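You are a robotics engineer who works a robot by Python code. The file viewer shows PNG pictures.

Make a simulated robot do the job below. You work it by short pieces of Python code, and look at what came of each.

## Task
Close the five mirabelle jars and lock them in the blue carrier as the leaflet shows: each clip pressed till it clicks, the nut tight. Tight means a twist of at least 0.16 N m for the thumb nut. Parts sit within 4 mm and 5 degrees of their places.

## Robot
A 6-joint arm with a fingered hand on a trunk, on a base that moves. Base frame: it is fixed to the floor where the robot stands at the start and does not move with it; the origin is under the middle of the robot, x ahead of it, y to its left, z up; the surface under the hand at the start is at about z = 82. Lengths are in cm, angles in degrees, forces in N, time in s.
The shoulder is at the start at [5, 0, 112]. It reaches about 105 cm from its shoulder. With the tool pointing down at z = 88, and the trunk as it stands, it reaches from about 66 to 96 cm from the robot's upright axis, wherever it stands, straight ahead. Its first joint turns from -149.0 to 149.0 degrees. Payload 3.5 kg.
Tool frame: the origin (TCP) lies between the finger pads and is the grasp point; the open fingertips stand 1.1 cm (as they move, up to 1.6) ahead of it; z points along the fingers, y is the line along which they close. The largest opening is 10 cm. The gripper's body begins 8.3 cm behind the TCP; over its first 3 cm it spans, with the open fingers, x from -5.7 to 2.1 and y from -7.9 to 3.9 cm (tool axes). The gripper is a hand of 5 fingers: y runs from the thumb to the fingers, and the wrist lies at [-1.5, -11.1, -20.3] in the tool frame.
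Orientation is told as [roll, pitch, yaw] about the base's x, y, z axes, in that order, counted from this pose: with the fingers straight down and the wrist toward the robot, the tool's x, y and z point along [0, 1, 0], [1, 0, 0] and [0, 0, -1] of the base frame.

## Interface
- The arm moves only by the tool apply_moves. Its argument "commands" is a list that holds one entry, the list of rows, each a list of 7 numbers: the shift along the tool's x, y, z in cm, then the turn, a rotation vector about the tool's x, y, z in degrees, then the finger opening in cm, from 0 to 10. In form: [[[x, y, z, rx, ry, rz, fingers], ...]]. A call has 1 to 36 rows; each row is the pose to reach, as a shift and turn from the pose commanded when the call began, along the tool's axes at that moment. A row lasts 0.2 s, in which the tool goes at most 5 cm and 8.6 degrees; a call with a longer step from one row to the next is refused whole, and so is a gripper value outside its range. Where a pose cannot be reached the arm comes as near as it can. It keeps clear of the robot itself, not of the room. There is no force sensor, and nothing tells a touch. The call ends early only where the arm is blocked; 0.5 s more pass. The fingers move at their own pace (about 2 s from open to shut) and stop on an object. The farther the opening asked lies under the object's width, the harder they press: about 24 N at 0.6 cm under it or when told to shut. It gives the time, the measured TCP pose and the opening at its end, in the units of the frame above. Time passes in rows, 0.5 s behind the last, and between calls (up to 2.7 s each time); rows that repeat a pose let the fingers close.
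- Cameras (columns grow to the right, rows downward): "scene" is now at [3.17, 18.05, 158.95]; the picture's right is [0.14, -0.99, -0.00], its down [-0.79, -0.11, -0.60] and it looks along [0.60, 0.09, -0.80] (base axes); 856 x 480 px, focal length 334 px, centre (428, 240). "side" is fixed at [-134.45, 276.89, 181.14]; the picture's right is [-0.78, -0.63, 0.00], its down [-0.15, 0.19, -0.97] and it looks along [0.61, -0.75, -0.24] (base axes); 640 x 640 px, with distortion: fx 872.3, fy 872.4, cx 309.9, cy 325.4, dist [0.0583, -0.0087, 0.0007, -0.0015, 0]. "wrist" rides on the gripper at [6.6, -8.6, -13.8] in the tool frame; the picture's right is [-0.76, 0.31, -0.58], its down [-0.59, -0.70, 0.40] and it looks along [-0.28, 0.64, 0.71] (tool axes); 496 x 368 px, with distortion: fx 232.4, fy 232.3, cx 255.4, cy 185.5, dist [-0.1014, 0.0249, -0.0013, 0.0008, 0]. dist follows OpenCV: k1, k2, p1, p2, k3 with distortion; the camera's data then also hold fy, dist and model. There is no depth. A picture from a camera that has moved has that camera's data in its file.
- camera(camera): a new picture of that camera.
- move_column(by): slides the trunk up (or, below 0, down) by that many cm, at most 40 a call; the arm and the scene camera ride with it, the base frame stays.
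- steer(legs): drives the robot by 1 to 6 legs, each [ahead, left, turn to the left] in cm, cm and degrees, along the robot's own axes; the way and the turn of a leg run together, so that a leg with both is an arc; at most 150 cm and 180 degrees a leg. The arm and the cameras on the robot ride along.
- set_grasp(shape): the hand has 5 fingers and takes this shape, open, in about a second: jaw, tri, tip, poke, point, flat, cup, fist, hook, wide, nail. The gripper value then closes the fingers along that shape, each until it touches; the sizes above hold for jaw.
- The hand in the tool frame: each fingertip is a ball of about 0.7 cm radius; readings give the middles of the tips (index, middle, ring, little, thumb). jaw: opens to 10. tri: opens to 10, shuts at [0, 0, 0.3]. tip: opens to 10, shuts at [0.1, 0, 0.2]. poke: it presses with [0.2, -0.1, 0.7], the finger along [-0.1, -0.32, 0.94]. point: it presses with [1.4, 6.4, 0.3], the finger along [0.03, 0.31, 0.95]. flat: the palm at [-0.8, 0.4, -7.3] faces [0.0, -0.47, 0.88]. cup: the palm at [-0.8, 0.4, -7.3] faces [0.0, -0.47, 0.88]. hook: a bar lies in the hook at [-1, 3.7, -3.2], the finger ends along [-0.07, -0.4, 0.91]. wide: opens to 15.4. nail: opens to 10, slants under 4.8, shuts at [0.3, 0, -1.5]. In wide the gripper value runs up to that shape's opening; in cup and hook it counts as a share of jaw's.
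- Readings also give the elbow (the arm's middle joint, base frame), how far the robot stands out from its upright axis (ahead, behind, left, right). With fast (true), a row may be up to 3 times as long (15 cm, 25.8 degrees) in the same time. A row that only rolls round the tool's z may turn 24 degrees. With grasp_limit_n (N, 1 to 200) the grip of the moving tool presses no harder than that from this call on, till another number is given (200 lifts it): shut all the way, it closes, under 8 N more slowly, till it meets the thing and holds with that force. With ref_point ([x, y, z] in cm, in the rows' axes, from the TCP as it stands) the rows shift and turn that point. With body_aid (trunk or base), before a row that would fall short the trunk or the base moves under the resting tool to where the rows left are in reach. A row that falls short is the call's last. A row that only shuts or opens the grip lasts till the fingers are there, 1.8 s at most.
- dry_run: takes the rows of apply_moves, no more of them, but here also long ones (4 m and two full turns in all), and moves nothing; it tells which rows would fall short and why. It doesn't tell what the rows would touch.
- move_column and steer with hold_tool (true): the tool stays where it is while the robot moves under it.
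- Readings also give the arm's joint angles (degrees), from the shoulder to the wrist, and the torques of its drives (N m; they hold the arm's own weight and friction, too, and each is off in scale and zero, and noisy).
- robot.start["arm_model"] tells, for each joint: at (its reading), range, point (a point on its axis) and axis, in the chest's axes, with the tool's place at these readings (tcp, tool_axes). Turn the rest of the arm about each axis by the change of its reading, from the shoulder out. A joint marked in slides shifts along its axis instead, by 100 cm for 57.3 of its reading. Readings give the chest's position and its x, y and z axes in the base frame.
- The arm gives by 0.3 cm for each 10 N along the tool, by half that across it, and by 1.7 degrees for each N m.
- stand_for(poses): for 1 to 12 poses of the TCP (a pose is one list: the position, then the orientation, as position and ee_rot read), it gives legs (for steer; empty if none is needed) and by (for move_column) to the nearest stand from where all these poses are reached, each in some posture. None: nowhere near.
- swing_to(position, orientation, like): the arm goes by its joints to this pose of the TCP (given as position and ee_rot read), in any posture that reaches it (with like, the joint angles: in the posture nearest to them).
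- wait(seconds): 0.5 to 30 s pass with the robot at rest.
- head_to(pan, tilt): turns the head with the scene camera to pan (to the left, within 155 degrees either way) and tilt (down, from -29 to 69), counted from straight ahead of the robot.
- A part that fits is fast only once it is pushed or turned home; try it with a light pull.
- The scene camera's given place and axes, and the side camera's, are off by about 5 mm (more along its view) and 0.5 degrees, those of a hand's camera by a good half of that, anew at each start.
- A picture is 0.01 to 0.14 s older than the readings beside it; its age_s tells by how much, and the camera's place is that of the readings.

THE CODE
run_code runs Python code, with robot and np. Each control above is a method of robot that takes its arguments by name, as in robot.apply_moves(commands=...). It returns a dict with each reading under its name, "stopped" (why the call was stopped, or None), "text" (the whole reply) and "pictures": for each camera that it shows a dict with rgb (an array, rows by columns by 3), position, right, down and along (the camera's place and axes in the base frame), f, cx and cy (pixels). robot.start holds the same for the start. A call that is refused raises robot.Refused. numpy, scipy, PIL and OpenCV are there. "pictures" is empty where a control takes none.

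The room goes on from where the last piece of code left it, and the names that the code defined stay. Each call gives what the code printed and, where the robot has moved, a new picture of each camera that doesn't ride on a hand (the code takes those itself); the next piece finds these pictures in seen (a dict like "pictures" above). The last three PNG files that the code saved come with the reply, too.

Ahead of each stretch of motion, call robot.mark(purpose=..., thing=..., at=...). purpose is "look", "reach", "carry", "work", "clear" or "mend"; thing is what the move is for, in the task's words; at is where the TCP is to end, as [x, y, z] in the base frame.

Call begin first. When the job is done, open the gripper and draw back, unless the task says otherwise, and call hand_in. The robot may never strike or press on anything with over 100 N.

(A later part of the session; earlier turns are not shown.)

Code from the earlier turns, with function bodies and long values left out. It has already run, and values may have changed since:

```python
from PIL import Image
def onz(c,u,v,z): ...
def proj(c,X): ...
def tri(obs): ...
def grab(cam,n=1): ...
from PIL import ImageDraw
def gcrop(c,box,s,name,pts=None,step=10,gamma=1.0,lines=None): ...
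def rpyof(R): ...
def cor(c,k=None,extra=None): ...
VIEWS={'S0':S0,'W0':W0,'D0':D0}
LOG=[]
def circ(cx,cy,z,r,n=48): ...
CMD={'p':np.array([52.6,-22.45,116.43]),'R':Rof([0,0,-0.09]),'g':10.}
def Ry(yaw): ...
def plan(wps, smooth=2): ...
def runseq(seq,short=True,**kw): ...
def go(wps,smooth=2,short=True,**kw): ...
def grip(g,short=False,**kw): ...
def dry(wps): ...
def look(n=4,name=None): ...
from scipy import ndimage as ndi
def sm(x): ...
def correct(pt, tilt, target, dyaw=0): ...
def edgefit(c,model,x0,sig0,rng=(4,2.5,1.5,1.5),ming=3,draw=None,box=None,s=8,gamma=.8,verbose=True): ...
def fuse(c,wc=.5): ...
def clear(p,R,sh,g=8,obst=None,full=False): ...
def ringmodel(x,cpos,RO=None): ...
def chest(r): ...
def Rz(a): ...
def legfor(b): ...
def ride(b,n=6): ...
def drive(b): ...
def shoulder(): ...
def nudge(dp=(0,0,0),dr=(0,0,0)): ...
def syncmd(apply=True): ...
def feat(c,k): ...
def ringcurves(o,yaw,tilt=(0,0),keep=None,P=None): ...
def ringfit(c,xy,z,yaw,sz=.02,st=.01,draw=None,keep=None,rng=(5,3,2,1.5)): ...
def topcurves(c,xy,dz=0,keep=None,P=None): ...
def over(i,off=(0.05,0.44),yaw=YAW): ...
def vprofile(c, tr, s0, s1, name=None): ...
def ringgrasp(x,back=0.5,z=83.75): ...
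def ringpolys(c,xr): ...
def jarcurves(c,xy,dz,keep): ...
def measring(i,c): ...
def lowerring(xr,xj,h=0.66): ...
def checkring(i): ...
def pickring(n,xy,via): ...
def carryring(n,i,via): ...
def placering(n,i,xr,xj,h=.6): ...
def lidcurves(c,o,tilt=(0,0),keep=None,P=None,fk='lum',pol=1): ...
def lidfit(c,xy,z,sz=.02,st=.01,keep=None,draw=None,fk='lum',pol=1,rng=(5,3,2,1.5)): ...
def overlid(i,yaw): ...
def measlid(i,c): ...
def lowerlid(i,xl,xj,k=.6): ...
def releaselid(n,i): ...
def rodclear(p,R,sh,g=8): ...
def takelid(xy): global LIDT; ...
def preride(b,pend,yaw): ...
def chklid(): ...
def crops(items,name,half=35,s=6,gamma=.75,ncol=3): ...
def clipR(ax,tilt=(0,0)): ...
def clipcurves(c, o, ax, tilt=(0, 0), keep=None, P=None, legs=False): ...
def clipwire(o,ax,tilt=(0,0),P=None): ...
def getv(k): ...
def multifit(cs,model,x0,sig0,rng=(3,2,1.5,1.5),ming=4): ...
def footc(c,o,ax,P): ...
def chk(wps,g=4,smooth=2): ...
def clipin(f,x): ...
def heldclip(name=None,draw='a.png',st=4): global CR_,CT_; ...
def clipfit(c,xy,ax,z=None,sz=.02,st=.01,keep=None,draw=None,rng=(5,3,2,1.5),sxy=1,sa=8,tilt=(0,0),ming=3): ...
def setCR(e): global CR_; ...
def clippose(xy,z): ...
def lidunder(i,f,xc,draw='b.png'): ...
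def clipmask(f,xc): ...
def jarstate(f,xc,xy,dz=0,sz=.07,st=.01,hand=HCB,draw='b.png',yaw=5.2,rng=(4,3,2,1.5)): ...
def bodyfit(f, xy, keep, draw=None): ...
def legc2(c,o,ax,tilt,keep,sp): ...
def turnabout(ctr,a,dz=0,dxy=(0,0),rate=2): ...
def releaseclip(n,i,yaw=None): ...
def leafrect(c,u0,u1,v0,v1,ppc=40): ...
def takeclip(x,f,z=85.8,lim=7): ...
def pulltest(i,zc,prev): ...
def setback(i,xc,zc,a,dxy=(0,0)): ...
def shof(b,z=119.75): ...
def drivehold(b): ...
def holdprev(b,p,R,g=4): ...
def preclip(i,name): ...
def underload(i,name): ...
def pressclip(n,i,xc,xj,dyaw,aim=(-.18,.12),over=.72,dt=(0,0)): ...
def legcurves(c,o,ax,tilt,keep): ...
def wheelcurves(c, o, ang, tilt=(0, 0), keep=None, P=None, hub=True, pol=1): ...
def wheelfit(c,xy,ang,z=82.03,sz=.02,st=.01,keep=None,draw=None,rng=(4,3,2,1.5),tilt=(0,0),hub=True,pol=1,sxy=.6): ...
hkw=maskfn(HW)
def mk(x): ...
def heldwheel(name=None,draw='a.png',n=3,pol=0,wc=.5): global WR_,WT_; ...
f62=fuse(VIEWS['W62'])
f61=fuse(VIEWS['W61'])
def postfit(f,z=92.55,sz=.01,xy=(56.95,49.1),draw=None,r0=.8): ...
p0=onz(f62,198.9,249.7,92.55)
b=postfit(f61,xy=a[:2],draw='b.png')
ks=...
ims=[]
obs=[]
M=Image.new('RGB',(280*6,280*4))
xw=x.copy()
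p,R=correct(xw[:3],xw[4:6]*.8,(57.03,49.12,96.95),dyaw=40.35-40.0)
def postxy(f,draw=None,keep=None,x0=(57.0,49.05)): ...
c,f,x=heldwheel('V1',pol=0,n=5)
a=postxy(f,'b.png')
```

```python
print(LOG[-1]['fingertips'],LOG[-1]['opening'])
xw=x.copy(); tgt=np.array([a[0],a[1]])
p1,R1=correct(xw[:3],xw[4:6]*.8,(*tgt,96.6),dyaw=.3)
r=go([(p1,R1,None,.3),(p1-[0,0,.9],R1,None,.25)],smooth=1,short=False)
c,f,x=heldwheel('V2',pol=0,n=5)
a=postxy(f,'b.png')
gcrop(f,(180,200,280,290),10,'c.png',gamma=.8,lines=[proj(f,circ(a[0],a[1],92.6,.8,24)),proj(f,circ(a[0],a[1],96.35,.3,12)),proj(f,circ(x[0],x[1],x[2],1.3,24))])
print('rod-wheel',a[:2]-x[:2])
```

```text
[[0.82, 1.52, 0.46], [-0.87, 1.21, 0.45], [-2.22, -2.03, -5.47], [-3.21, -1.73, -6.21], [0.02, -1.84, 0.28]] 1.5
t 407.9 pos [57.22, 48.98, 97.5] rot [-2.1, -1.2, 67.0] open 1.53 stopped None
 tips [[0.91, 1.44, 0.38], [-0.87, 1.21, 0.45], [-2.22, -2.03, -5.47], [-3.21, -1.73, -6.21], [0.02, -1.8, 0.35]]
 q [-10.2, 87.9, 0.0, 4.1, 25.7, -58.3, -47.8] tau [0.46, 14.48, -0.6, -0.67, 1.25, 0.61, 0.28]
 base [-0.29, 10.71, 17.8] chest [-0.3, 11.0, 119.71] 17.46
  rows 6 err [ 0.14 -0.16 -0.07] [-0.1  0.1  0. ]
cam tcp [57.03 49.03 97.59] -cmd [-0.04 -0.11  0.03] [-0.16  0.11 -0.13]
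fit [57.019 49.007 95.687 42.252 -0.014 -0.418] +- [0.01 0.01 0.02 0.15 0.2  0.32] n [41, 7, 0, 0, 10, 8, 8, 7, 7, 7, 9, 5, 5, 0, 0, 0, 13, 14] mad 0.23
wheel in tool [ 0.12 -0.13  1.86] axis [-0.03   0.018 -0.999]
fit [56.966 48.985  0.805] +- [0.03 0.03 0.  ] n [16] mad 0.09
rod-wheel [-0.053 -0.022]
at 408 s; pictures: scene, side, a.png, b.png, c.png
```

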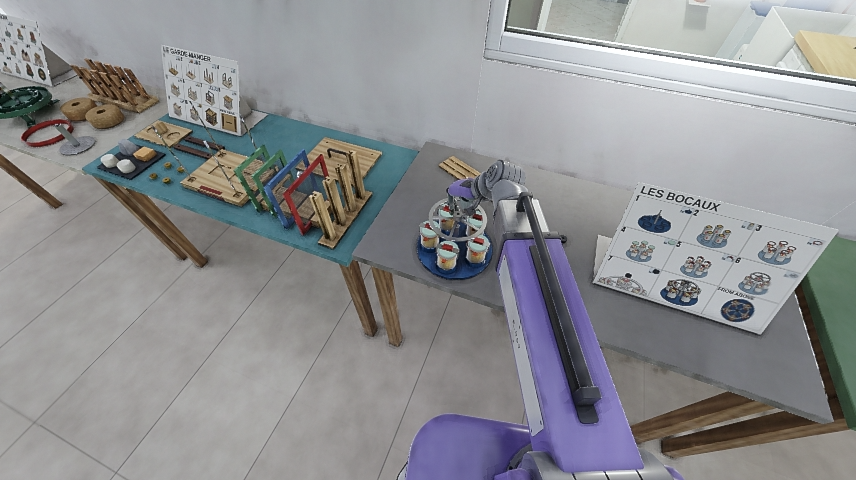

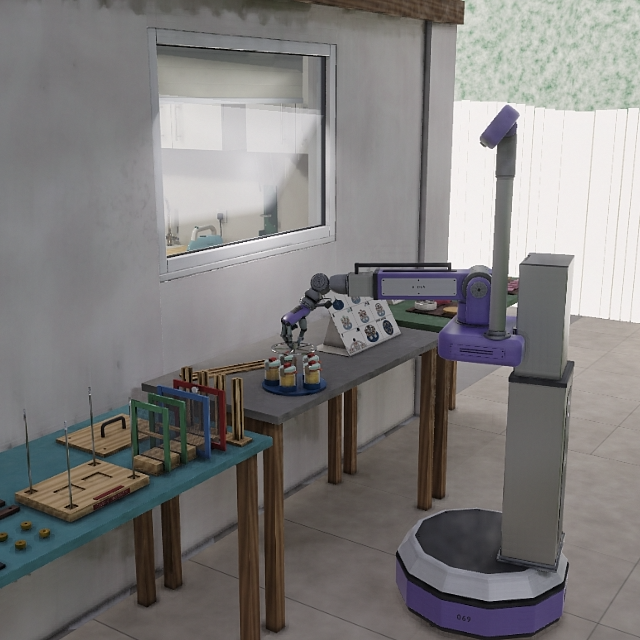

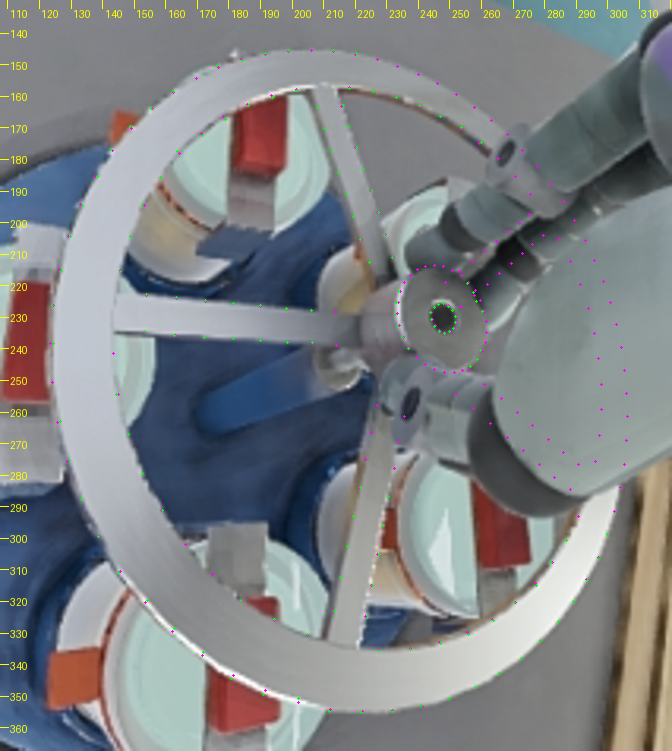

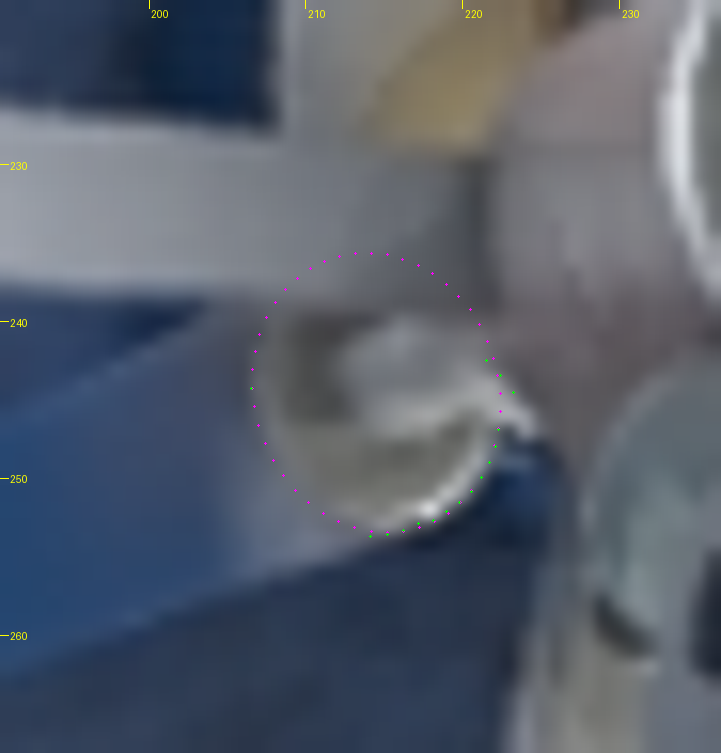

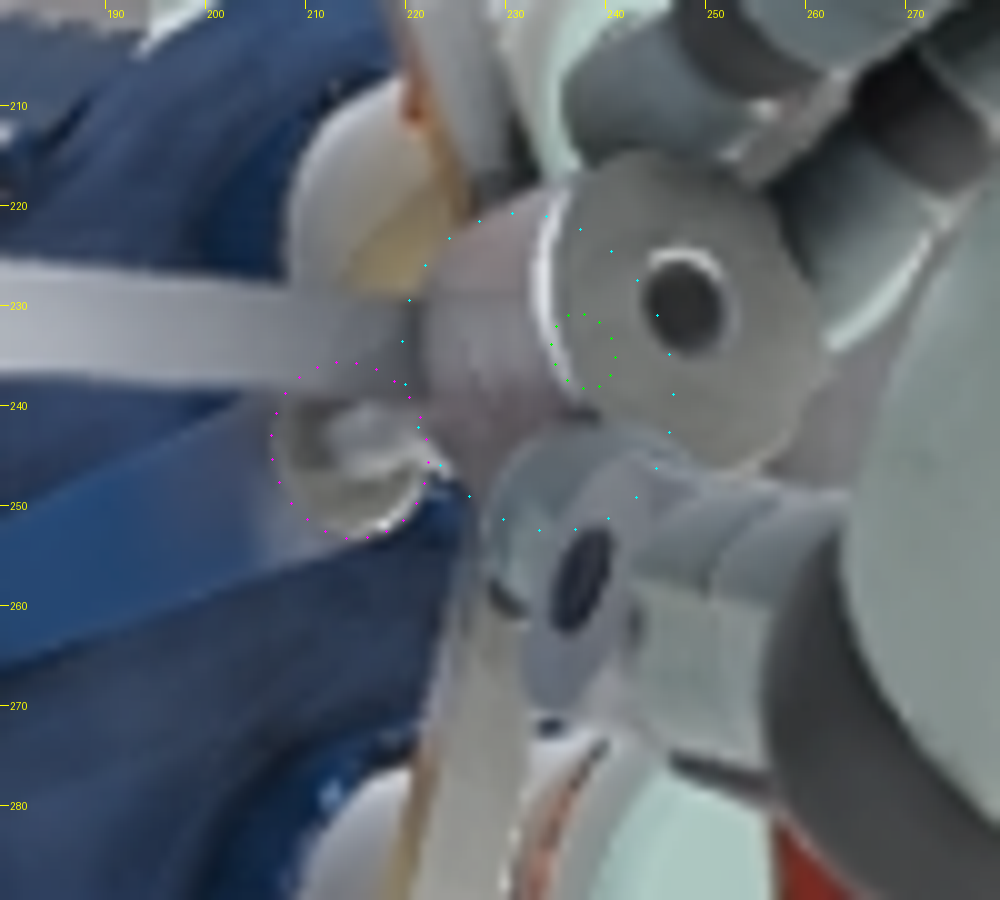

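```python
xw=x.copy()
p1,R1=correct(xw[:3],xw[4:6]*.7,(xw[0]-.04,xw[1]-.03,92.8),dyaw=-1.6)
r=go([(p1+[0,0,.5],R1,None,.6),(p1,R1,None,.3)],smooth=1,short=False)
c,f,x=heldwheel('V3',pol=0,n=5)
gcrop(f,(180,180,300,290),8,'c.png',gamma=.8,lines=[proj(f,circ(x[0],x[1],96.35,.3,12))])
```

```text
t 409.6 pos [57.12, 49.12, 94.71] rot [-2.0, -1.1, 65.7] open 1.51 stopped None
 tips [[0.91, 1.44, 0.38], [-0.87, 1.21, 0.45], [-2.22, -2.03, -5.47], [-3.21, -1.73, -6.21], [0.02, -1.8, 0.35]]
 q [-10.5, 84.9, 0.0, 4.1, 25.7, -55.0, -47.7] tau [-0.01, 14.72, -0.43, -1.81, 1.19, 0.6, 0.24]
 base [-0.29, 10.71, 17.8] chest [-0.3, 11.0, 119.71] 17.46
  rows 7 err [0.07 0.01 0.03] [-0.1 -0.1  0.3]
cam tcp [57.03 49.01 94.76] -cmd [-0.02 -0.1   0.08] [-0.37 -0.2   0.28]
fit [56.963 49.036 92.848 41.295 -0.085 -0.42 ] +- [0.01 0.01 0.02 0.17 0.2  0.38] n [39, 7, 0, 0, 10, 6, 8, 8, 7, 6, 9, 5, 3, 0, 0, 0, 15, 5] mad 0.31
wheel in tool [ 0.14 -0.13  1.85] axis [-0.029  0.017 -0.999]
at 410 s; pictures: scene, side, a.png, c.png
```

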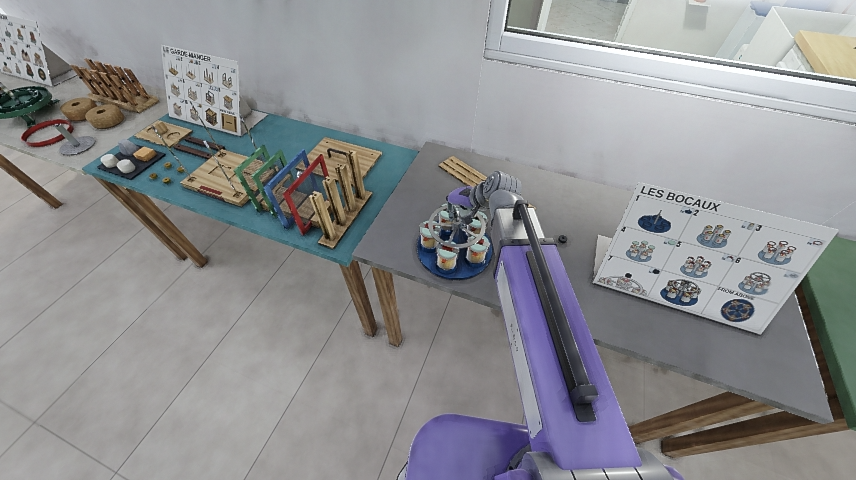

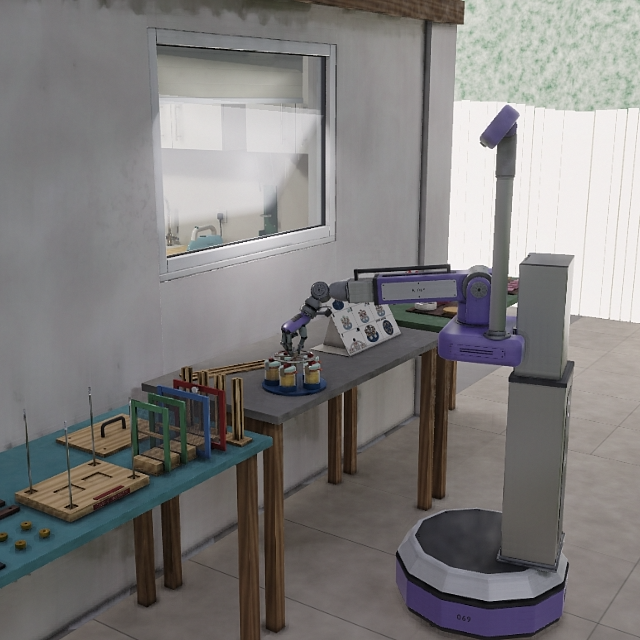

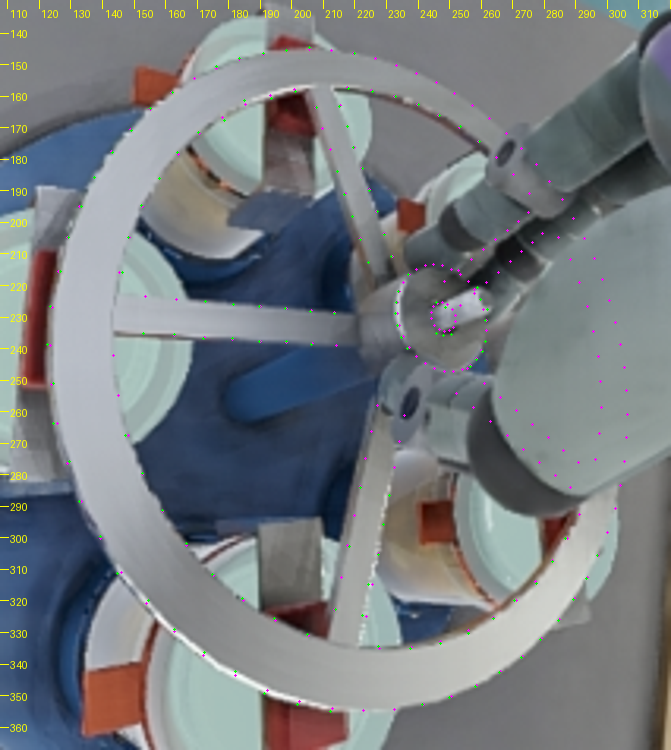

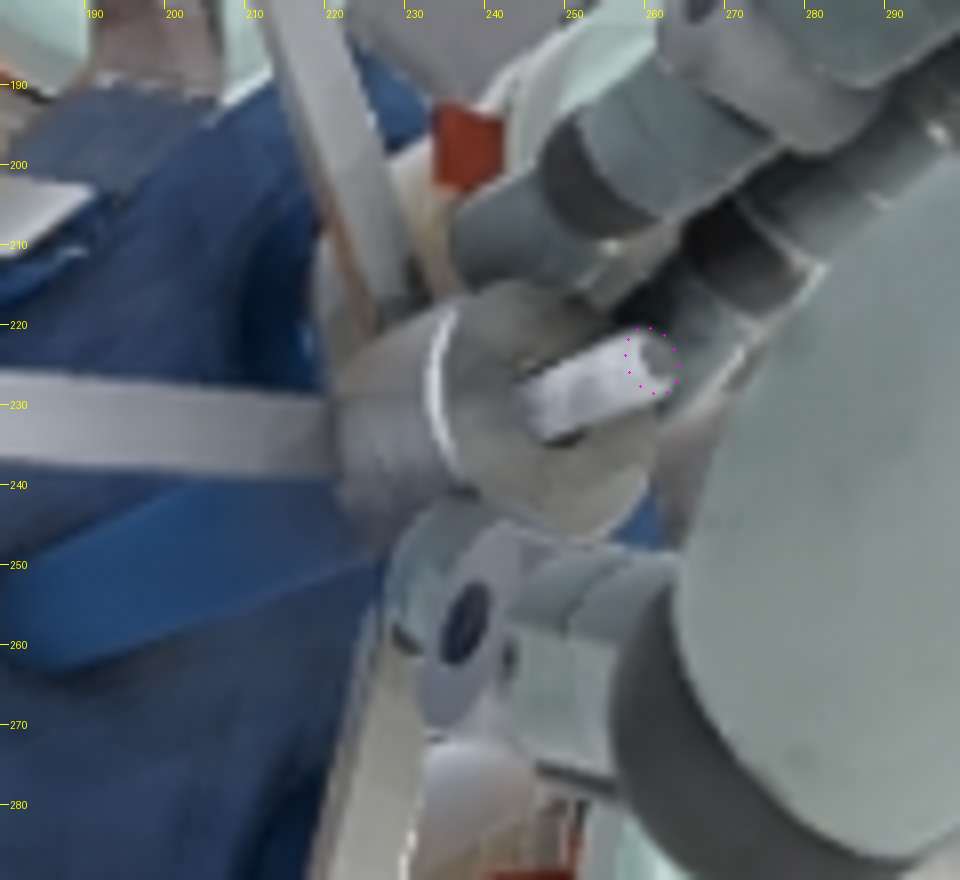

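```python
r=turnabout(np.array([x[0],x[1]]),-1.0,dz=-.38,dxy=(0,-.03))
r=grip(0,grasp_limit_n=6)
c,f,x=heldwheel('V4',pol=0,n=5)
```

```text
t 410.4 pos [57.08, 49.03, 94.36] rot [-1.6, -1.3, 64.8] open 1.55 stopped None
 tips [[0.91, 1.44, 0.38], [-0.87, 1.21, 0.45], [-2.22, -2.03, -5.47], [-3.21, -1.73, -6.21], [0.02, -1.8, 0.35]]
 q [-10.5, 84.6, 0.0, 4.0, 25.6, -54.4, -46.7] tau [-0.03, 13.26, -0.44, -2.47, 0.89, 0.15, 0.18]
 base [-0.29, 10.71, 17.8] chest [-0.31, 10.99, 119.72] 17.46
  rows 3 err [ 0.03 -0.05  0.06] [0.2 0.2 0.4]
t 411.1 pos [57.07, 48.99, 94.34] rot [-1.7, -1.2, 64.2] open 1.73 stopped None
 tips [[1.08, 1.43, 0.38], [-0.9, 1.17, 0.31], [-2.22, -2.03, -5.47], [-3.21, -1.73, -6.21], [0.02, -1.8, 0.35]]
 q [-10.6, 84.6, 0.0, 4.0, 25.2, -54.2, -46.1] tau [-0.16, 12.84, -0.72, -1.95, 0.9, 0.44, 0.31]
 base [-0.29, 10.71, 17.8] chest [-0.32, 10.99, 119.71] 17.46
  rows 1 err [ 0.02 -0.09  0.04] [ 0.1  0.2 -0.2]
cam tcp [56.96 49.   94.46] -cmd [-0.09 -0.07  0.16] [-0.14  0.06 -0.2 ]
fit [56.902 49.029 92.551 39.337 -0.085 -0.323] +- [0.01 0.01 0.02 0.17 0.21 0.36] n [39, 7, 0, 0, 10, 6, 7, 8, 8, 6, 9, 4, 7, 0, 0, 0, 12, 8] mad 0.31
wheel in tool [ 0.17 -0.1   1.79] axis [-0.026  0.019 -0.999]
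at 411 s; pictures: scene, side, a.png
```

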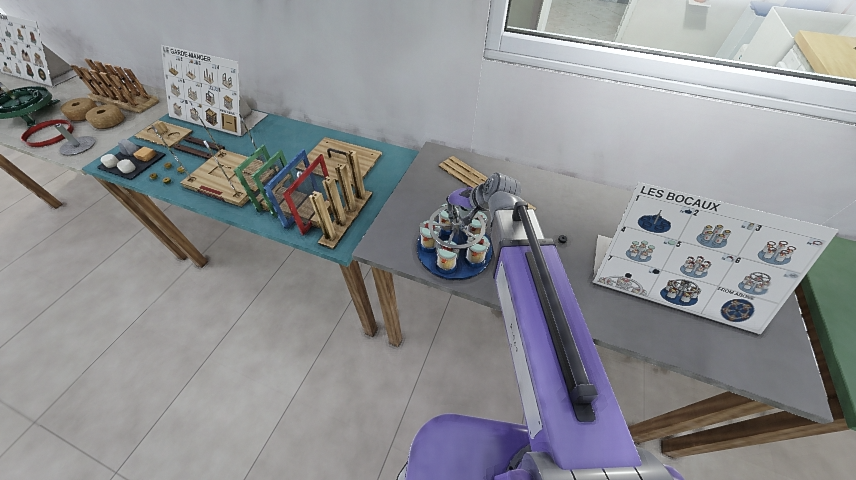

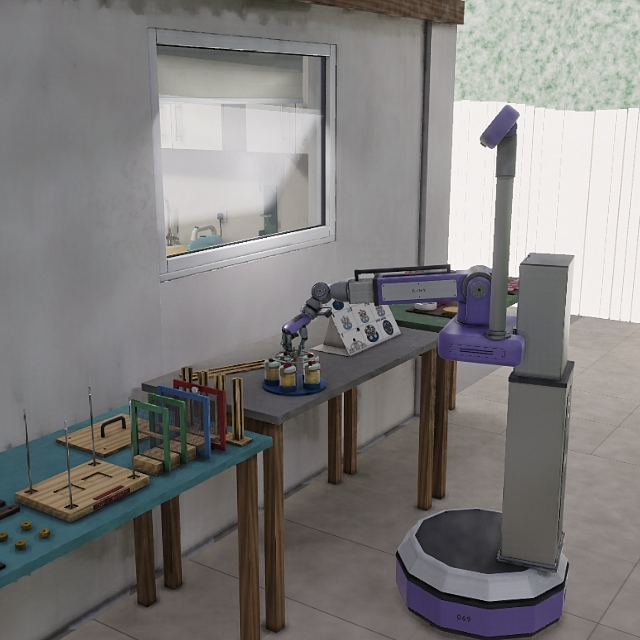

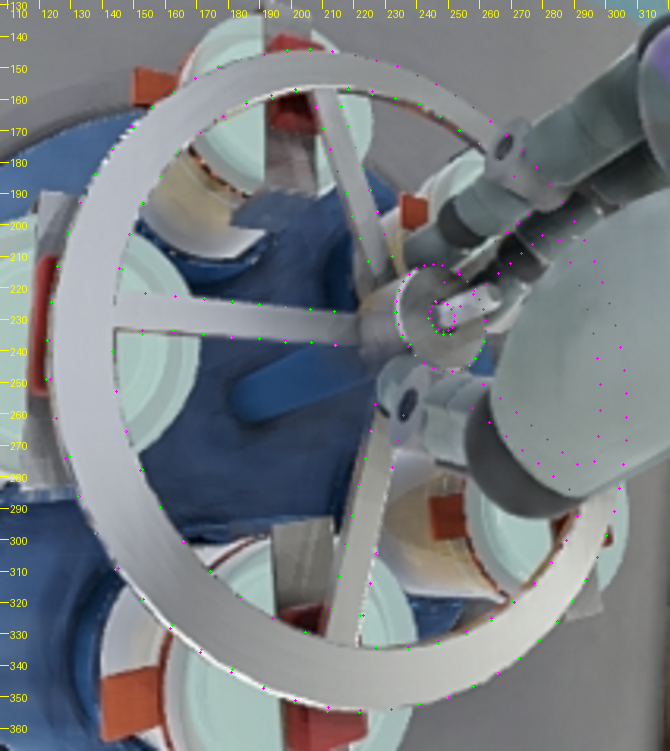

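```python
ims=[];nm=[]
for k,c in VIEWS.items():
    try:
        f=fuse(c) if ('rd' in c and 'dist' in c and 'cmd' in c) else cor(c)
    except Exception as e: continue
    P=np.array((74.3,19.24,82.8)); uv=proj(f,P)[0]; d=P-f['position']; H,W=f['rgb'].shape[:2]
    if d@f['along']>5 and 10<uv[0]<W-10 and 10<uv[1]<H-10 and np.linalg.norm(d)<110 and (d@f['along'])/np.linalg.norm(d)>.55:
        print(k,uv.round(0),np.linalg.norm(d).round(1),f['position'].round(1))
        s=3.2*f['f']/np.linalg.norm(d)
        ims.append(gcrop(f,(uv[0]-s,uv[1]-s,uv[0]+s,uv[1]+s),10,None,step=0,gamma=.55).resize((240,240),Image.BICUBIC)); nm.append(k)
M=Image.new('RGB',(240*7,240*((len(ims)+6)//7)))
for i,im in enumerate(ims):
    ImageDraw.Draw(im).text((3,3),nm[i],fill=(255,255,0)); M.paste(im,(240*(i%7),240*(i//7)))
M.save('a.png')
```

```text
S0 [458. 209.] 103.8 [  3.5  18.  158.7]
W1 [37. 72.] 66.5 [ 44.1 -15.9 130.5]
W5 [359. 335.] 42.9 [ 53.2  48.3 106.3]
W6 [359. 332.] 42.6 [ 53.1  47.9 106.2]
W8 [354. 194.] 52.6 [ 58.5  63.8 105.9]
W10 [406. 339.] 55.2 [ 43.6  58.9 105.9]
W11 [176.  86.] 36.5 [ 50.   32.9 106.4]
W12 [258.  67.] 51.8 [ 50.6  59.1 105.8]
W13 [197.  83.] 48.8 [ 54.2  52.3 112.6]
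S3 [487. 256.] 103.5 [ 29.9  60.8 166.5]
W14 [252. 198.] 40.0 [ 92.   39.3 112.6]
W16 [331. 185.] 46.4 [ 48.3  50.  105.8]
W17 [346. 342.] 31.2 [ 76.5  44.5 101.1]
S4 [517. 267.] 103.0 [ 14.8  10.6 166.5]
S5 [517. 267.] 103.1 [ 14.7  10.6 166.5]
W19 [350. 341.] 31.0 [ 75.7  44.7 100.5]
L4 [392. 310.] 56.7 [ 44.1  60.2 107.8]
W31 [305. 236.] 26.7 [ 59.3  33.1 100.1]
W32 [356. 195.] 54.7 [ 41.8  56.3 106.6]
W33 [254. 152.] 26.4 [ 54.3  19.2 100.1]
W34 [343. 222.] 46.6 [ 46.7  48.2 106.6]
L1 [338. 224.] 47.2 [ 46.6  48.2 107.8]
W37 [44. 85.] 30.1 [ 54.4  15.4 105.1]
W38 [356. 239.] 55.7 [ 40.4  54.5 109.4]
W39 [362. 237.] 54.8 [ 40.5  54.3 107.8]
W40 [368. 235.] 54.1 [ 40.4  54.3 106.2]
W41 [370. 235.] 54.0 [ 40.4  54.3 106. ]
W42 [367. 236.] 54.3 [ 40.5  54.4 106.8]
W43 [367. 236.] 54.3 [ 40.5  54.4 106.8]
W44 [365. 227.] 54.2 [ 40.7  54.7 106.2]
W45 [358. 234.] 55.4 [ 40.5  54.3 109.2]
W46 [372. 238.] 54.1 [ 40.1  53.7 106.5]
W47 [379. 255.] 53.8 [ 39.5  52.9 106.5]
CL0 [358. 231.] 55.5 [ 40.4  54.2 109.3]
W51 [332. 230.] 48.0 [ 46.4  47.9 109.3]
W52 [349. 231.] 46.0 [ 46.2  47.3 106. ]
CL1 [334. 233.] 47.8 [ 46.5  47.7 109.2]
W59 [320. 300.] 46.2 [ 53.2  51.6 108.2]
W60 [106.  48.] 75.3 [ 69.2 -39.1 130.1]
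CL2 [341. 285.] 45.7 [ 54.5  50.9 109.3]
W63 [371. 320.] 52.5 [ 53.4  59.4 109.4]
W64 [387. 316.] 51.1 [ 53.3  59.6 106.1]
CL3 [370. 310.] 52.7 [ 53.7  59.9 109.3]
W67 [366. 275.] 58.6 [ 44.7  62.7 108.8]
W68 [374. 274.] 57.5 [ 44.7  63.1 105.3]
CL4 [377. 269.] 58.2 [ 45.2  62.  109.3]
at 411 s; pictures: a.png
```

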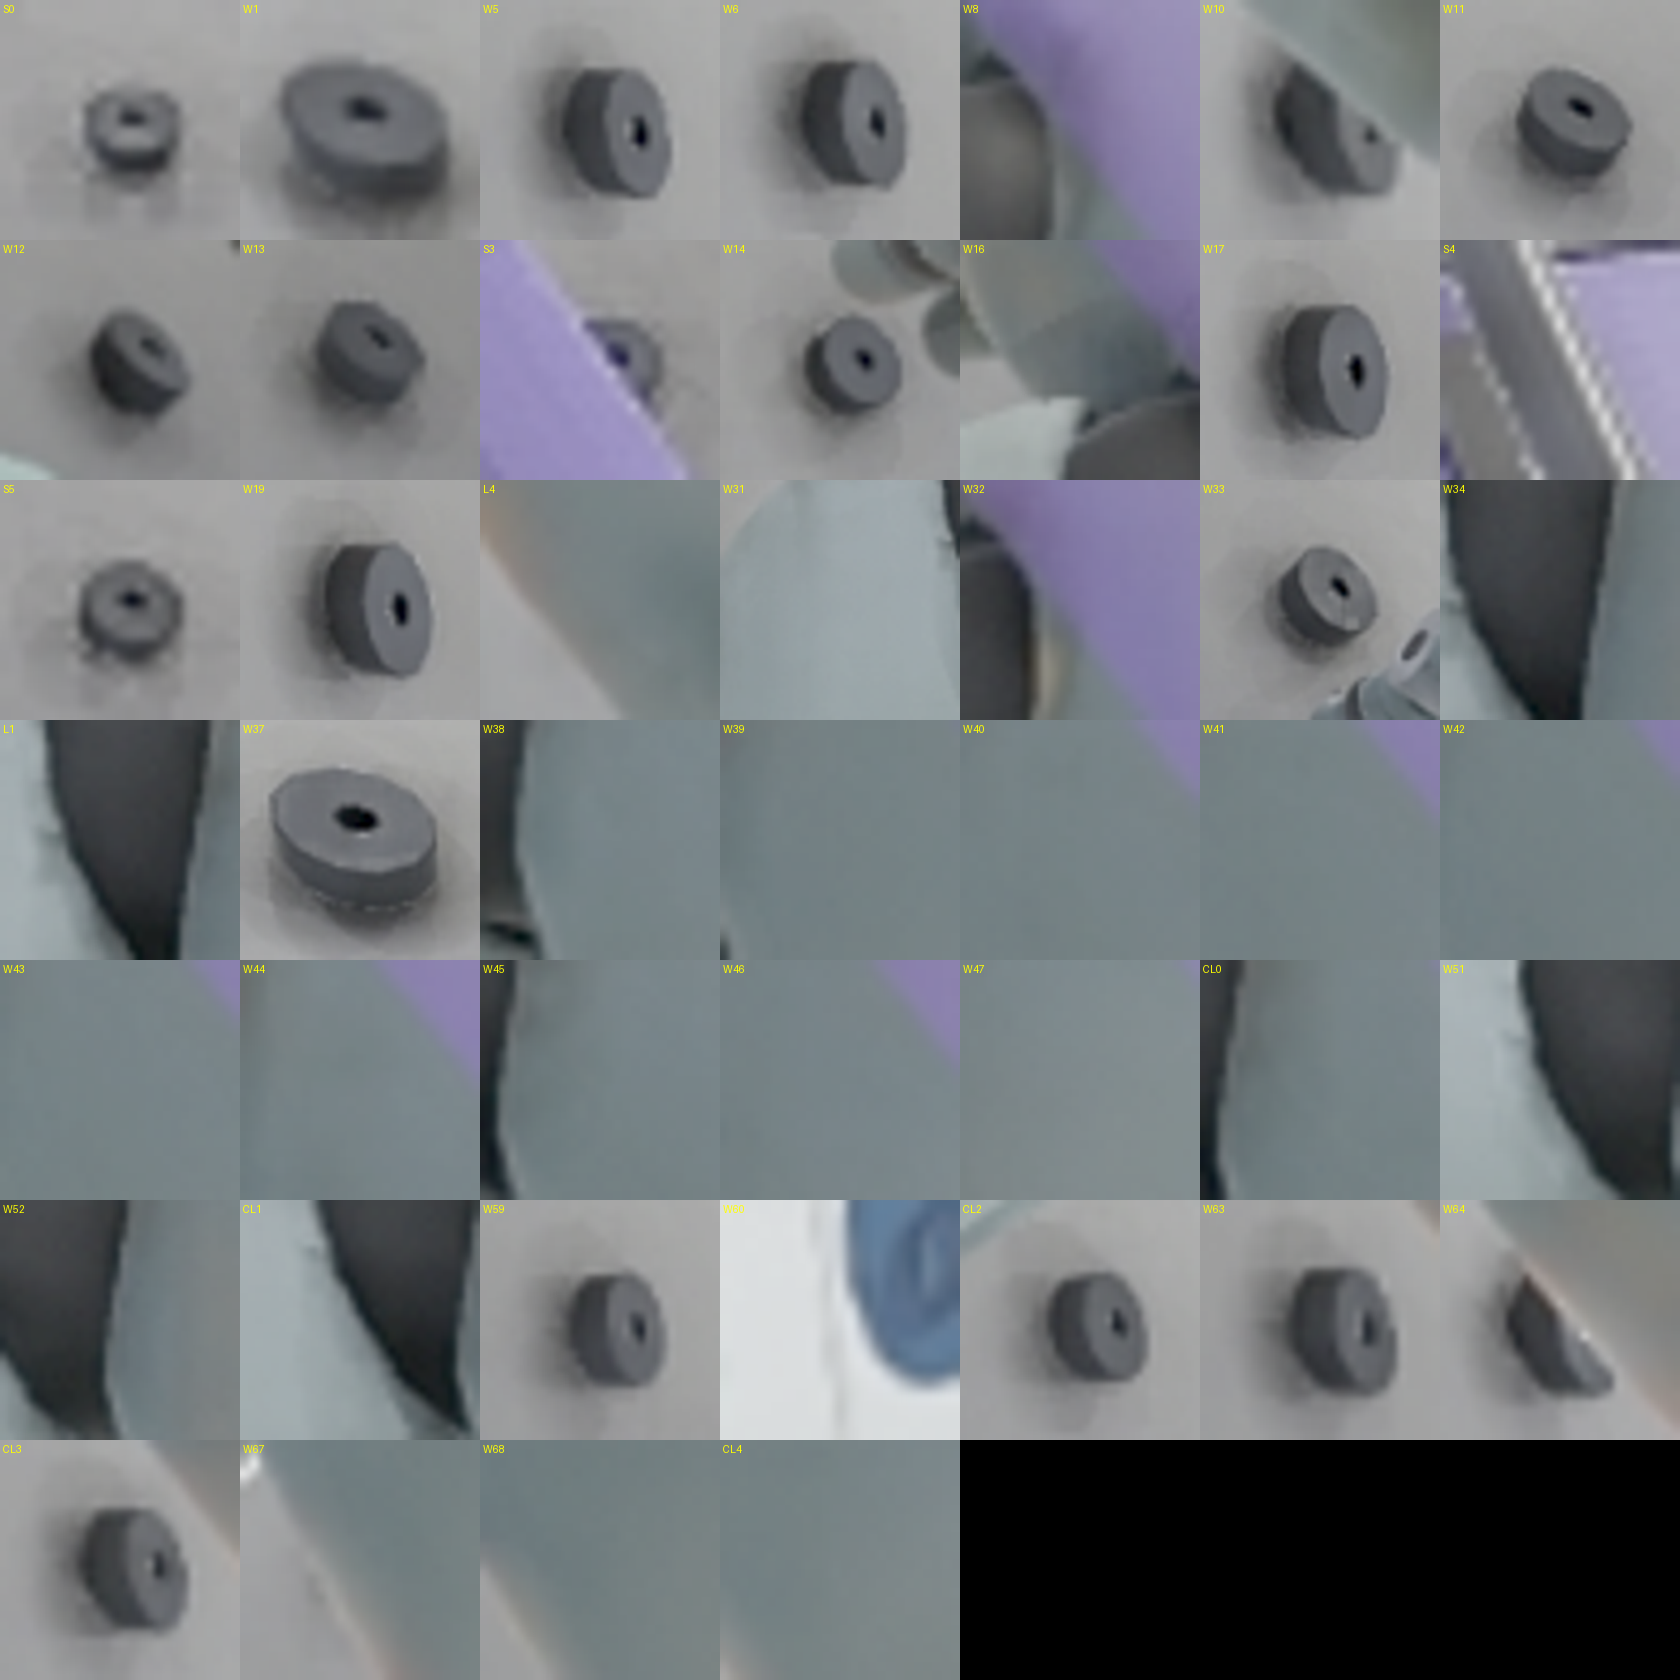

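```python
ks=['W37','W17','W19','W33','W11','W14','W5','W6']
FS=[fuse(VIEWS[k]) for k in ks]
hs=[]
for f in FS:
    uv=proj(f,(74.3,19.24,83.48))[0]; g=ndi.gaussian_filter(f['rgb'].astype(float).mean(2),.7); u0,v0=np.round(uv).astype(int)
    w=g[v0-3:v0+4,u0-3:u0+4]; i,j=np.unravel_index(w.argmin(),w.shape); u1,v1=u0-3+j,v0-3+i
    w=g[v1-3:v1+4,u1-3:u1+4]; wt=np.clip(np.median(w)-w,0,None)**2; yy,xx=np.mgrid[-3:4,-3:4]; hs.append((f,u1+(wt*xx).sum()/wt.sum(),v1+(wt*yy).sum()/wt.sum()))
X,res=tri(hs); print(X,res)
ims=[]
for f,h in zip(FS[:4],hs):
    Pc=onz(f,h[1],h[2],X[2]); d=np.linalg.norm(Pc-f['position']); uv=proj(f,Pc-[0,0,.7])[0]; s=3*232/d
    ims.append(gcrop(f,(uv[0]-s,uv[1]-s,uv[0]+s,uv[1]+s),14,None,step=0,gamma=.55,lines=[proj(f,circ(*Pc,1.4,24)),proj(f,circ(Pc[0],Pc[1],Pc[2]-1,1.4,24)),proj(f,circ(Pc[0],Pc[1],82.03,.7,24))]).resize((700,700),Image.BICUBIC))
M=Image.new('RGB',(1400,1400))
for i,im in enumerate(ims): M.paste(im,(700*(i%2),700*(i//2)))
M.save('a.png')
c=VIEWS['S8']; print([k for k in VIEWS if k.startswith('S')])
c=grab('scene',6); gcrop(c,(600,255,710,315),12,'b.png',step=0)
```

```text
[74.219 19.263 83.626] [array([ 0. , -0.8]), array([0., 0.]), array([-0.1,  0.3]), array([0.1, 0.2]), array([-0.3, -0.8]), array([ 0.1, -0.3]), array([-0.6, -0.2]), array([-0.3,  0.8])]
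['S0', 'S1', 'S2', 'S3', 'S4', 'S5', 'S6', 'S7', 'S8']
at 411 s; pictures: a.png, b.png
```

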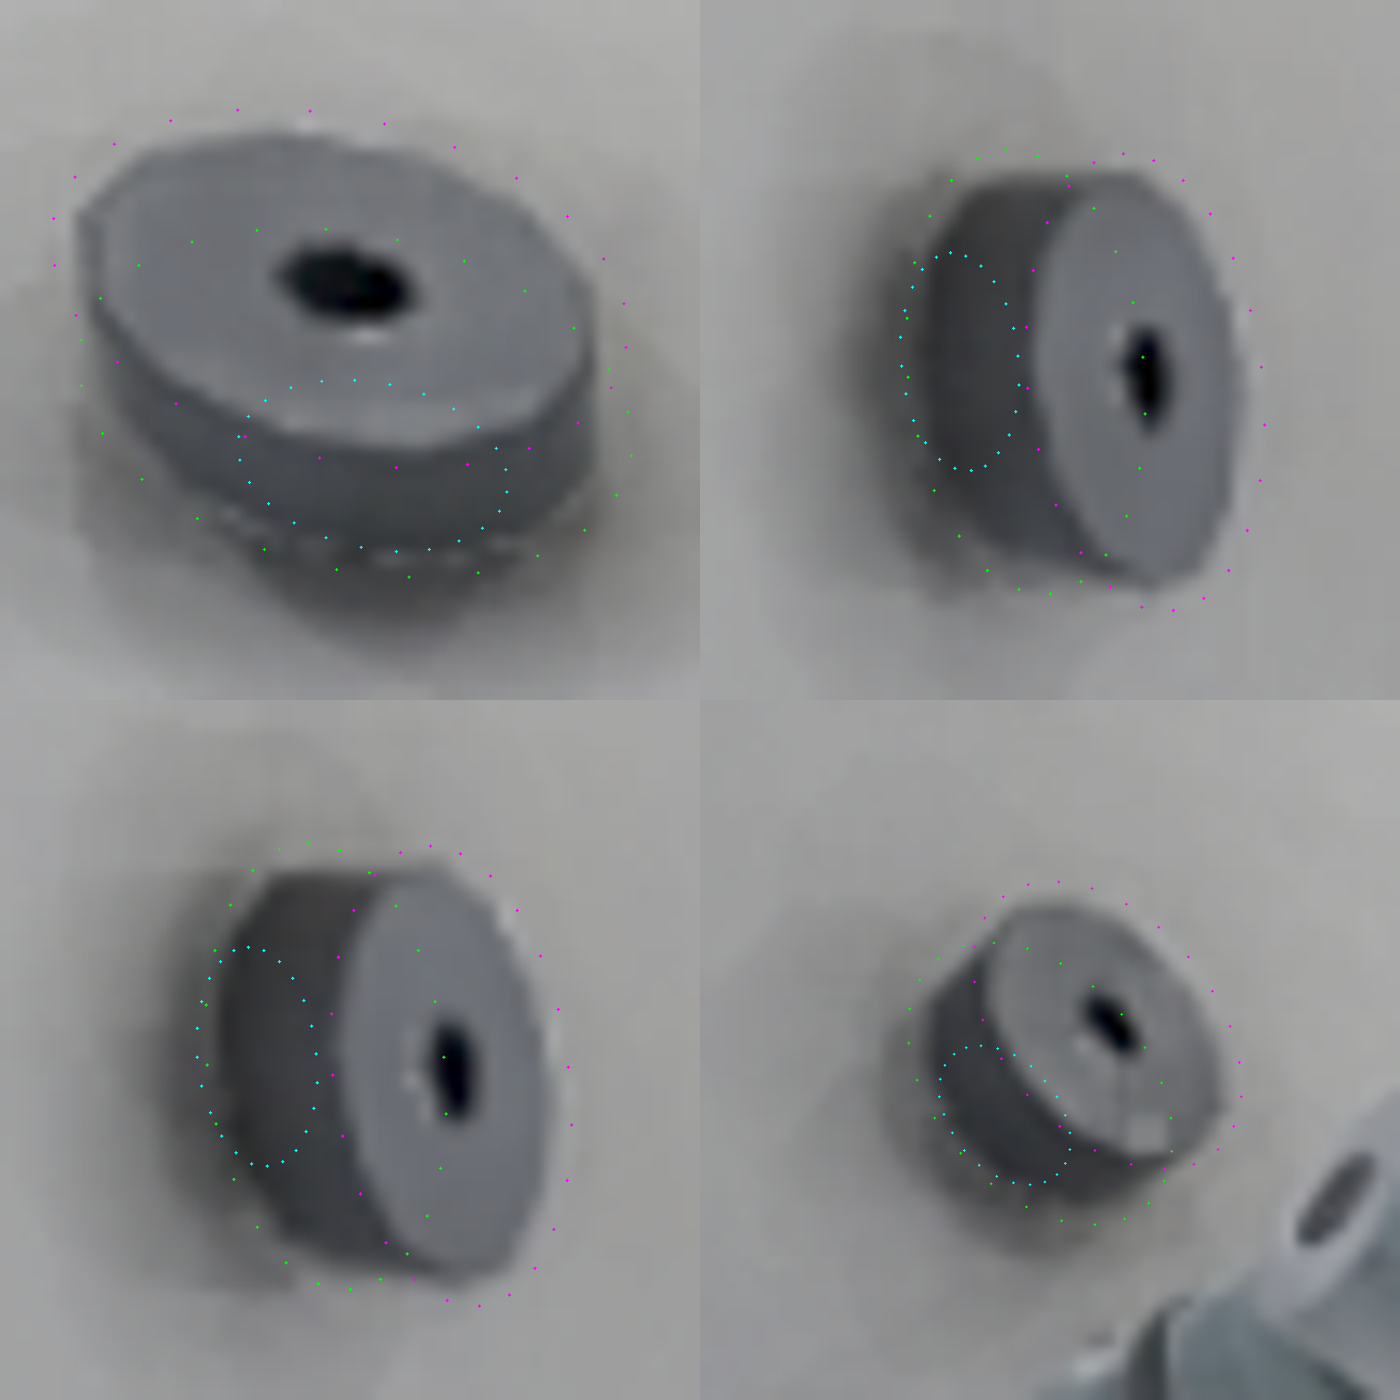

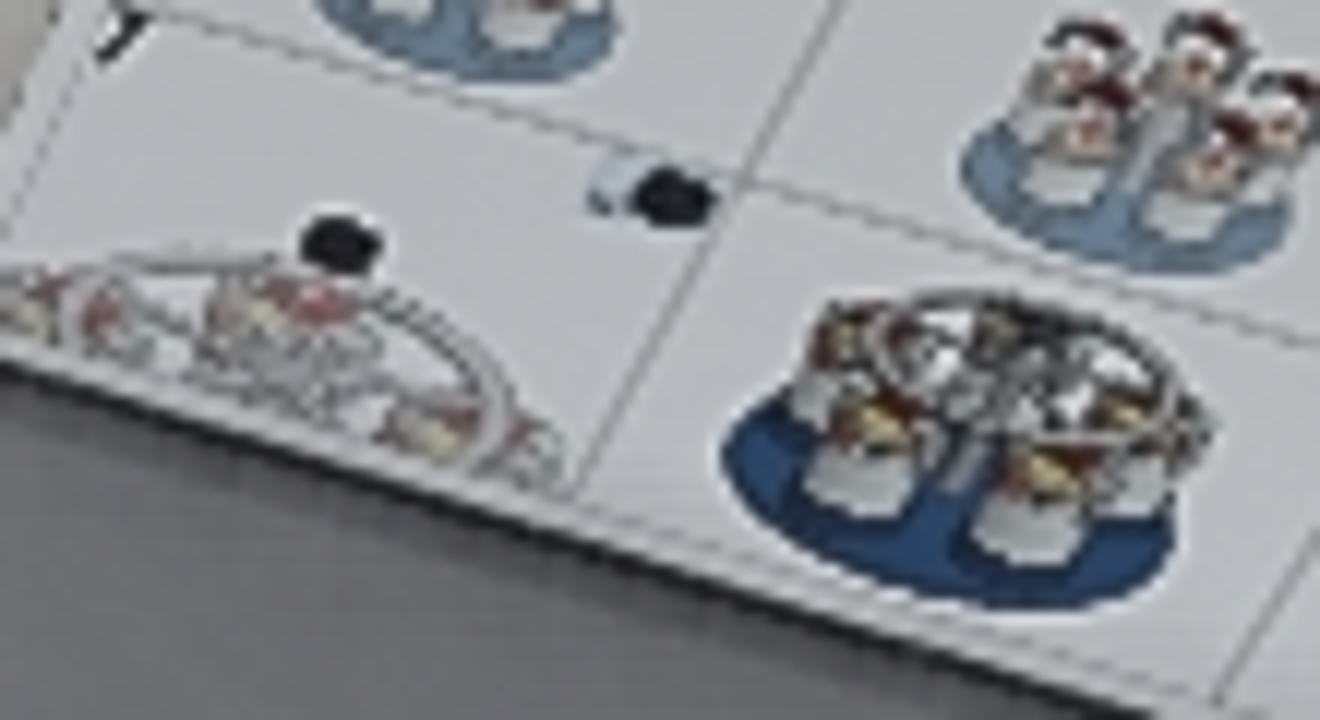

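```python
ctr=np.array([56.95,49.03,CMD['p'][2]]); p=ctr+Rz(2)@(CMD['p']-ctr); R=Rz(2)@CMD['R']
seq=plan([(p,R,None,.3,1.0)],1)+[(p,R,4.6)]
r=runseq(seq,short=False)
robot.mark(purpose='clear',thing='wheel',at=[57,49,102])
c=look(5,'V5'); f=fuse(c)
x=wheelfit(f,(56.95,49.0),41,z=92.55,sz=.1,st=2,keep=hkw,draw='a.png',pol=0,rng=(3,2,1.5),sxy=.3)
```

```text
t 413.5 pos [57.05, 49.04, 94.37] rot [-1.9, -1.1, 66.2] open 4.57 stopped None
 tips [[0.95, 3.05, 0.51], [-0.9, 3.04, 0.44], [-2.37, -1.65, -4.09], [-3.32, -1.61, -4.91], [0.02, -3.15, 0.4]]
 q [-10.3, 84.5, 0.0, 4.1, 26.4, -55.0, -48.8] tau [-0.01, 13.18, -0.81, -2.19, 0.93, 0.32, 0.32]
 base [-0.29, 10.71, 17.8] chest [-0.32, 10.98, 119.72] 17.46
  rows 4 err [ 0.   -0.04  0.07] [-0.1  0.  -0.2]
cam tcp [57.06 48.94 94.3 ] -cmd [ 0.01 -0.14  0.  ] [-0.1  -0.12 -0.16]
fit [56.93  48.99  92.674 40.374  0.294 -0.516] +- [0.01 0.01 0.02 0.19 0.21 0.45] n [34, 6, 0, 3, 10, 6, 8, 8, 7, 6, 4, 4, 3, 0, 0, 1, 16, 7] mad 0.29
at 414 s; pictures: scene, side, a.png
```

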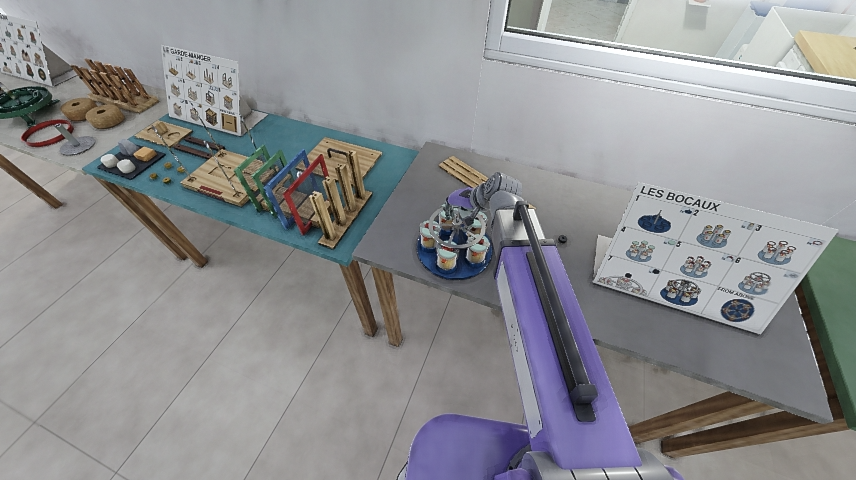

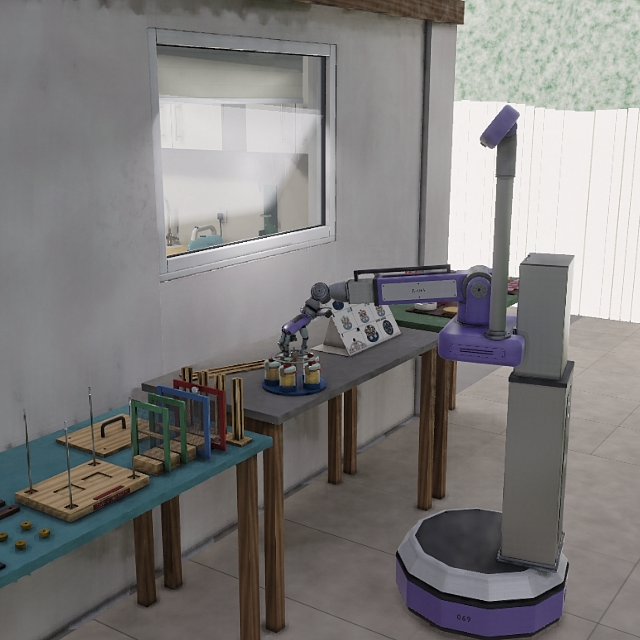

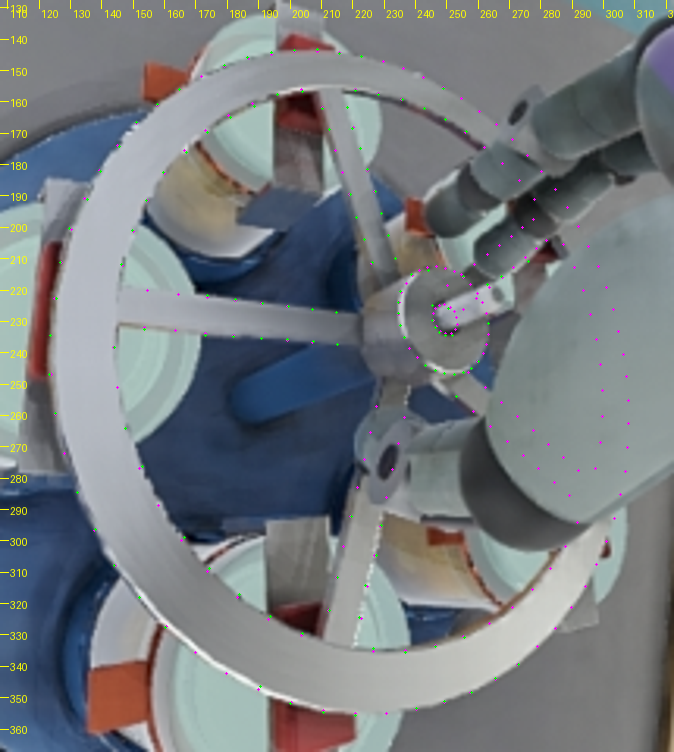

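```python
NUT=np.array([74.22,19.26,83.6])
wps=[((57.05,49.0,99.5),66,None,2.2),((60,44,101.5),48,None,4),((69,29,99),8,None,4),((74.2,19.6,91),-12,None,3.5),((74.2,19.3,87),-12,None,2)]
res=chk(wps,4.6); dry(wps)
print(clear(np.array((74.2,19.3,83.5)),Ry(-12),shoulder(),4.6,full=True))
if res[0]>3:
    go(wps[:1]+[],smooth=1) if False else None
    robot.mark(purpose='reach',thing='thumb nut',at=[74.22,19.26,83.5])
    r=go(wps)
    c=look(5,'N1'); f=fuse(c)
    uv=proj(f,NUT)[0]
    gcrop(f,(uv[0]-45,uv[1]-40,uv[0]+45,uv[1]+45),10,'a.png',gamma=.6,lines=[proj(f,circ(*NUT,1.27,24)),proj(f,circ(*NUT,.3,12)),proj(f,circ(NUT[0],NUT[1],82.6,1.27,24))])
    Image.fromarray(c['rgb']).resize((992,736),Image.BICUBIC).save('b.png')
```

```text
rows 18 leaf (np.float64(5.1), 'palm') rod (np.float64(0.8), 'fing') L 53.8 60.4 q5 60.6
18 every row is in reach
fingertips at the last pose, as now bent (base frame): [[77.4, 19.5, 86.6], [77.0, 17.8, 86.6], [72.1, 17.4, 91.1], [72.0, 16.4, 91.9], [71.2, 19.9, 86.7]]
{'palm': np.float64(5.660994544997256), 'wall_palm': np.float64(33.34812331424607), 'fl': np.float64(6.538430098837497), 'wall_fl': np.float64(39.53734965550446), 'wrist': np.float64(10.499032045177064), 'wall_wrist': np.float64(43.917420775804445), 'fore': np.float64(14.705111353465313), 'wall_fore': np.float64(50.000935549840214), 'upper': np.float64(21.94337934188481), 'wall_upper': np.float64(58.98443072660889), 'cam': np.float64(17.2294790040497), 'wall_cam': np.float64(42.26789112896235), 'fing': np.float64(12.255619281383044), 'wall_fing': np.float64(31.625618705350654), 'thumb': np.float64(10.88186695066674), 'wall_thumb': np.float64(39.41928919433992), 'curl': np.float64(7.908542316088877), 'wall_curl': np.float64(35.670136523921066)}
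t 418.1 pos [74.14, 19.19, 87.09] rot [-0.2, 0.1, -11.9] open 4.57 stopped None
  rows 18 err [-0.06 -0.11  0.09] [-0.2  0.1  0.1]
cam tcp [74.21 19.19 87.18] -cmd [ 0.01 -0.11  0.18] [-0.18  0.06  0.09]
at 418 s; pictures: scene, side, a.png, b.png
```

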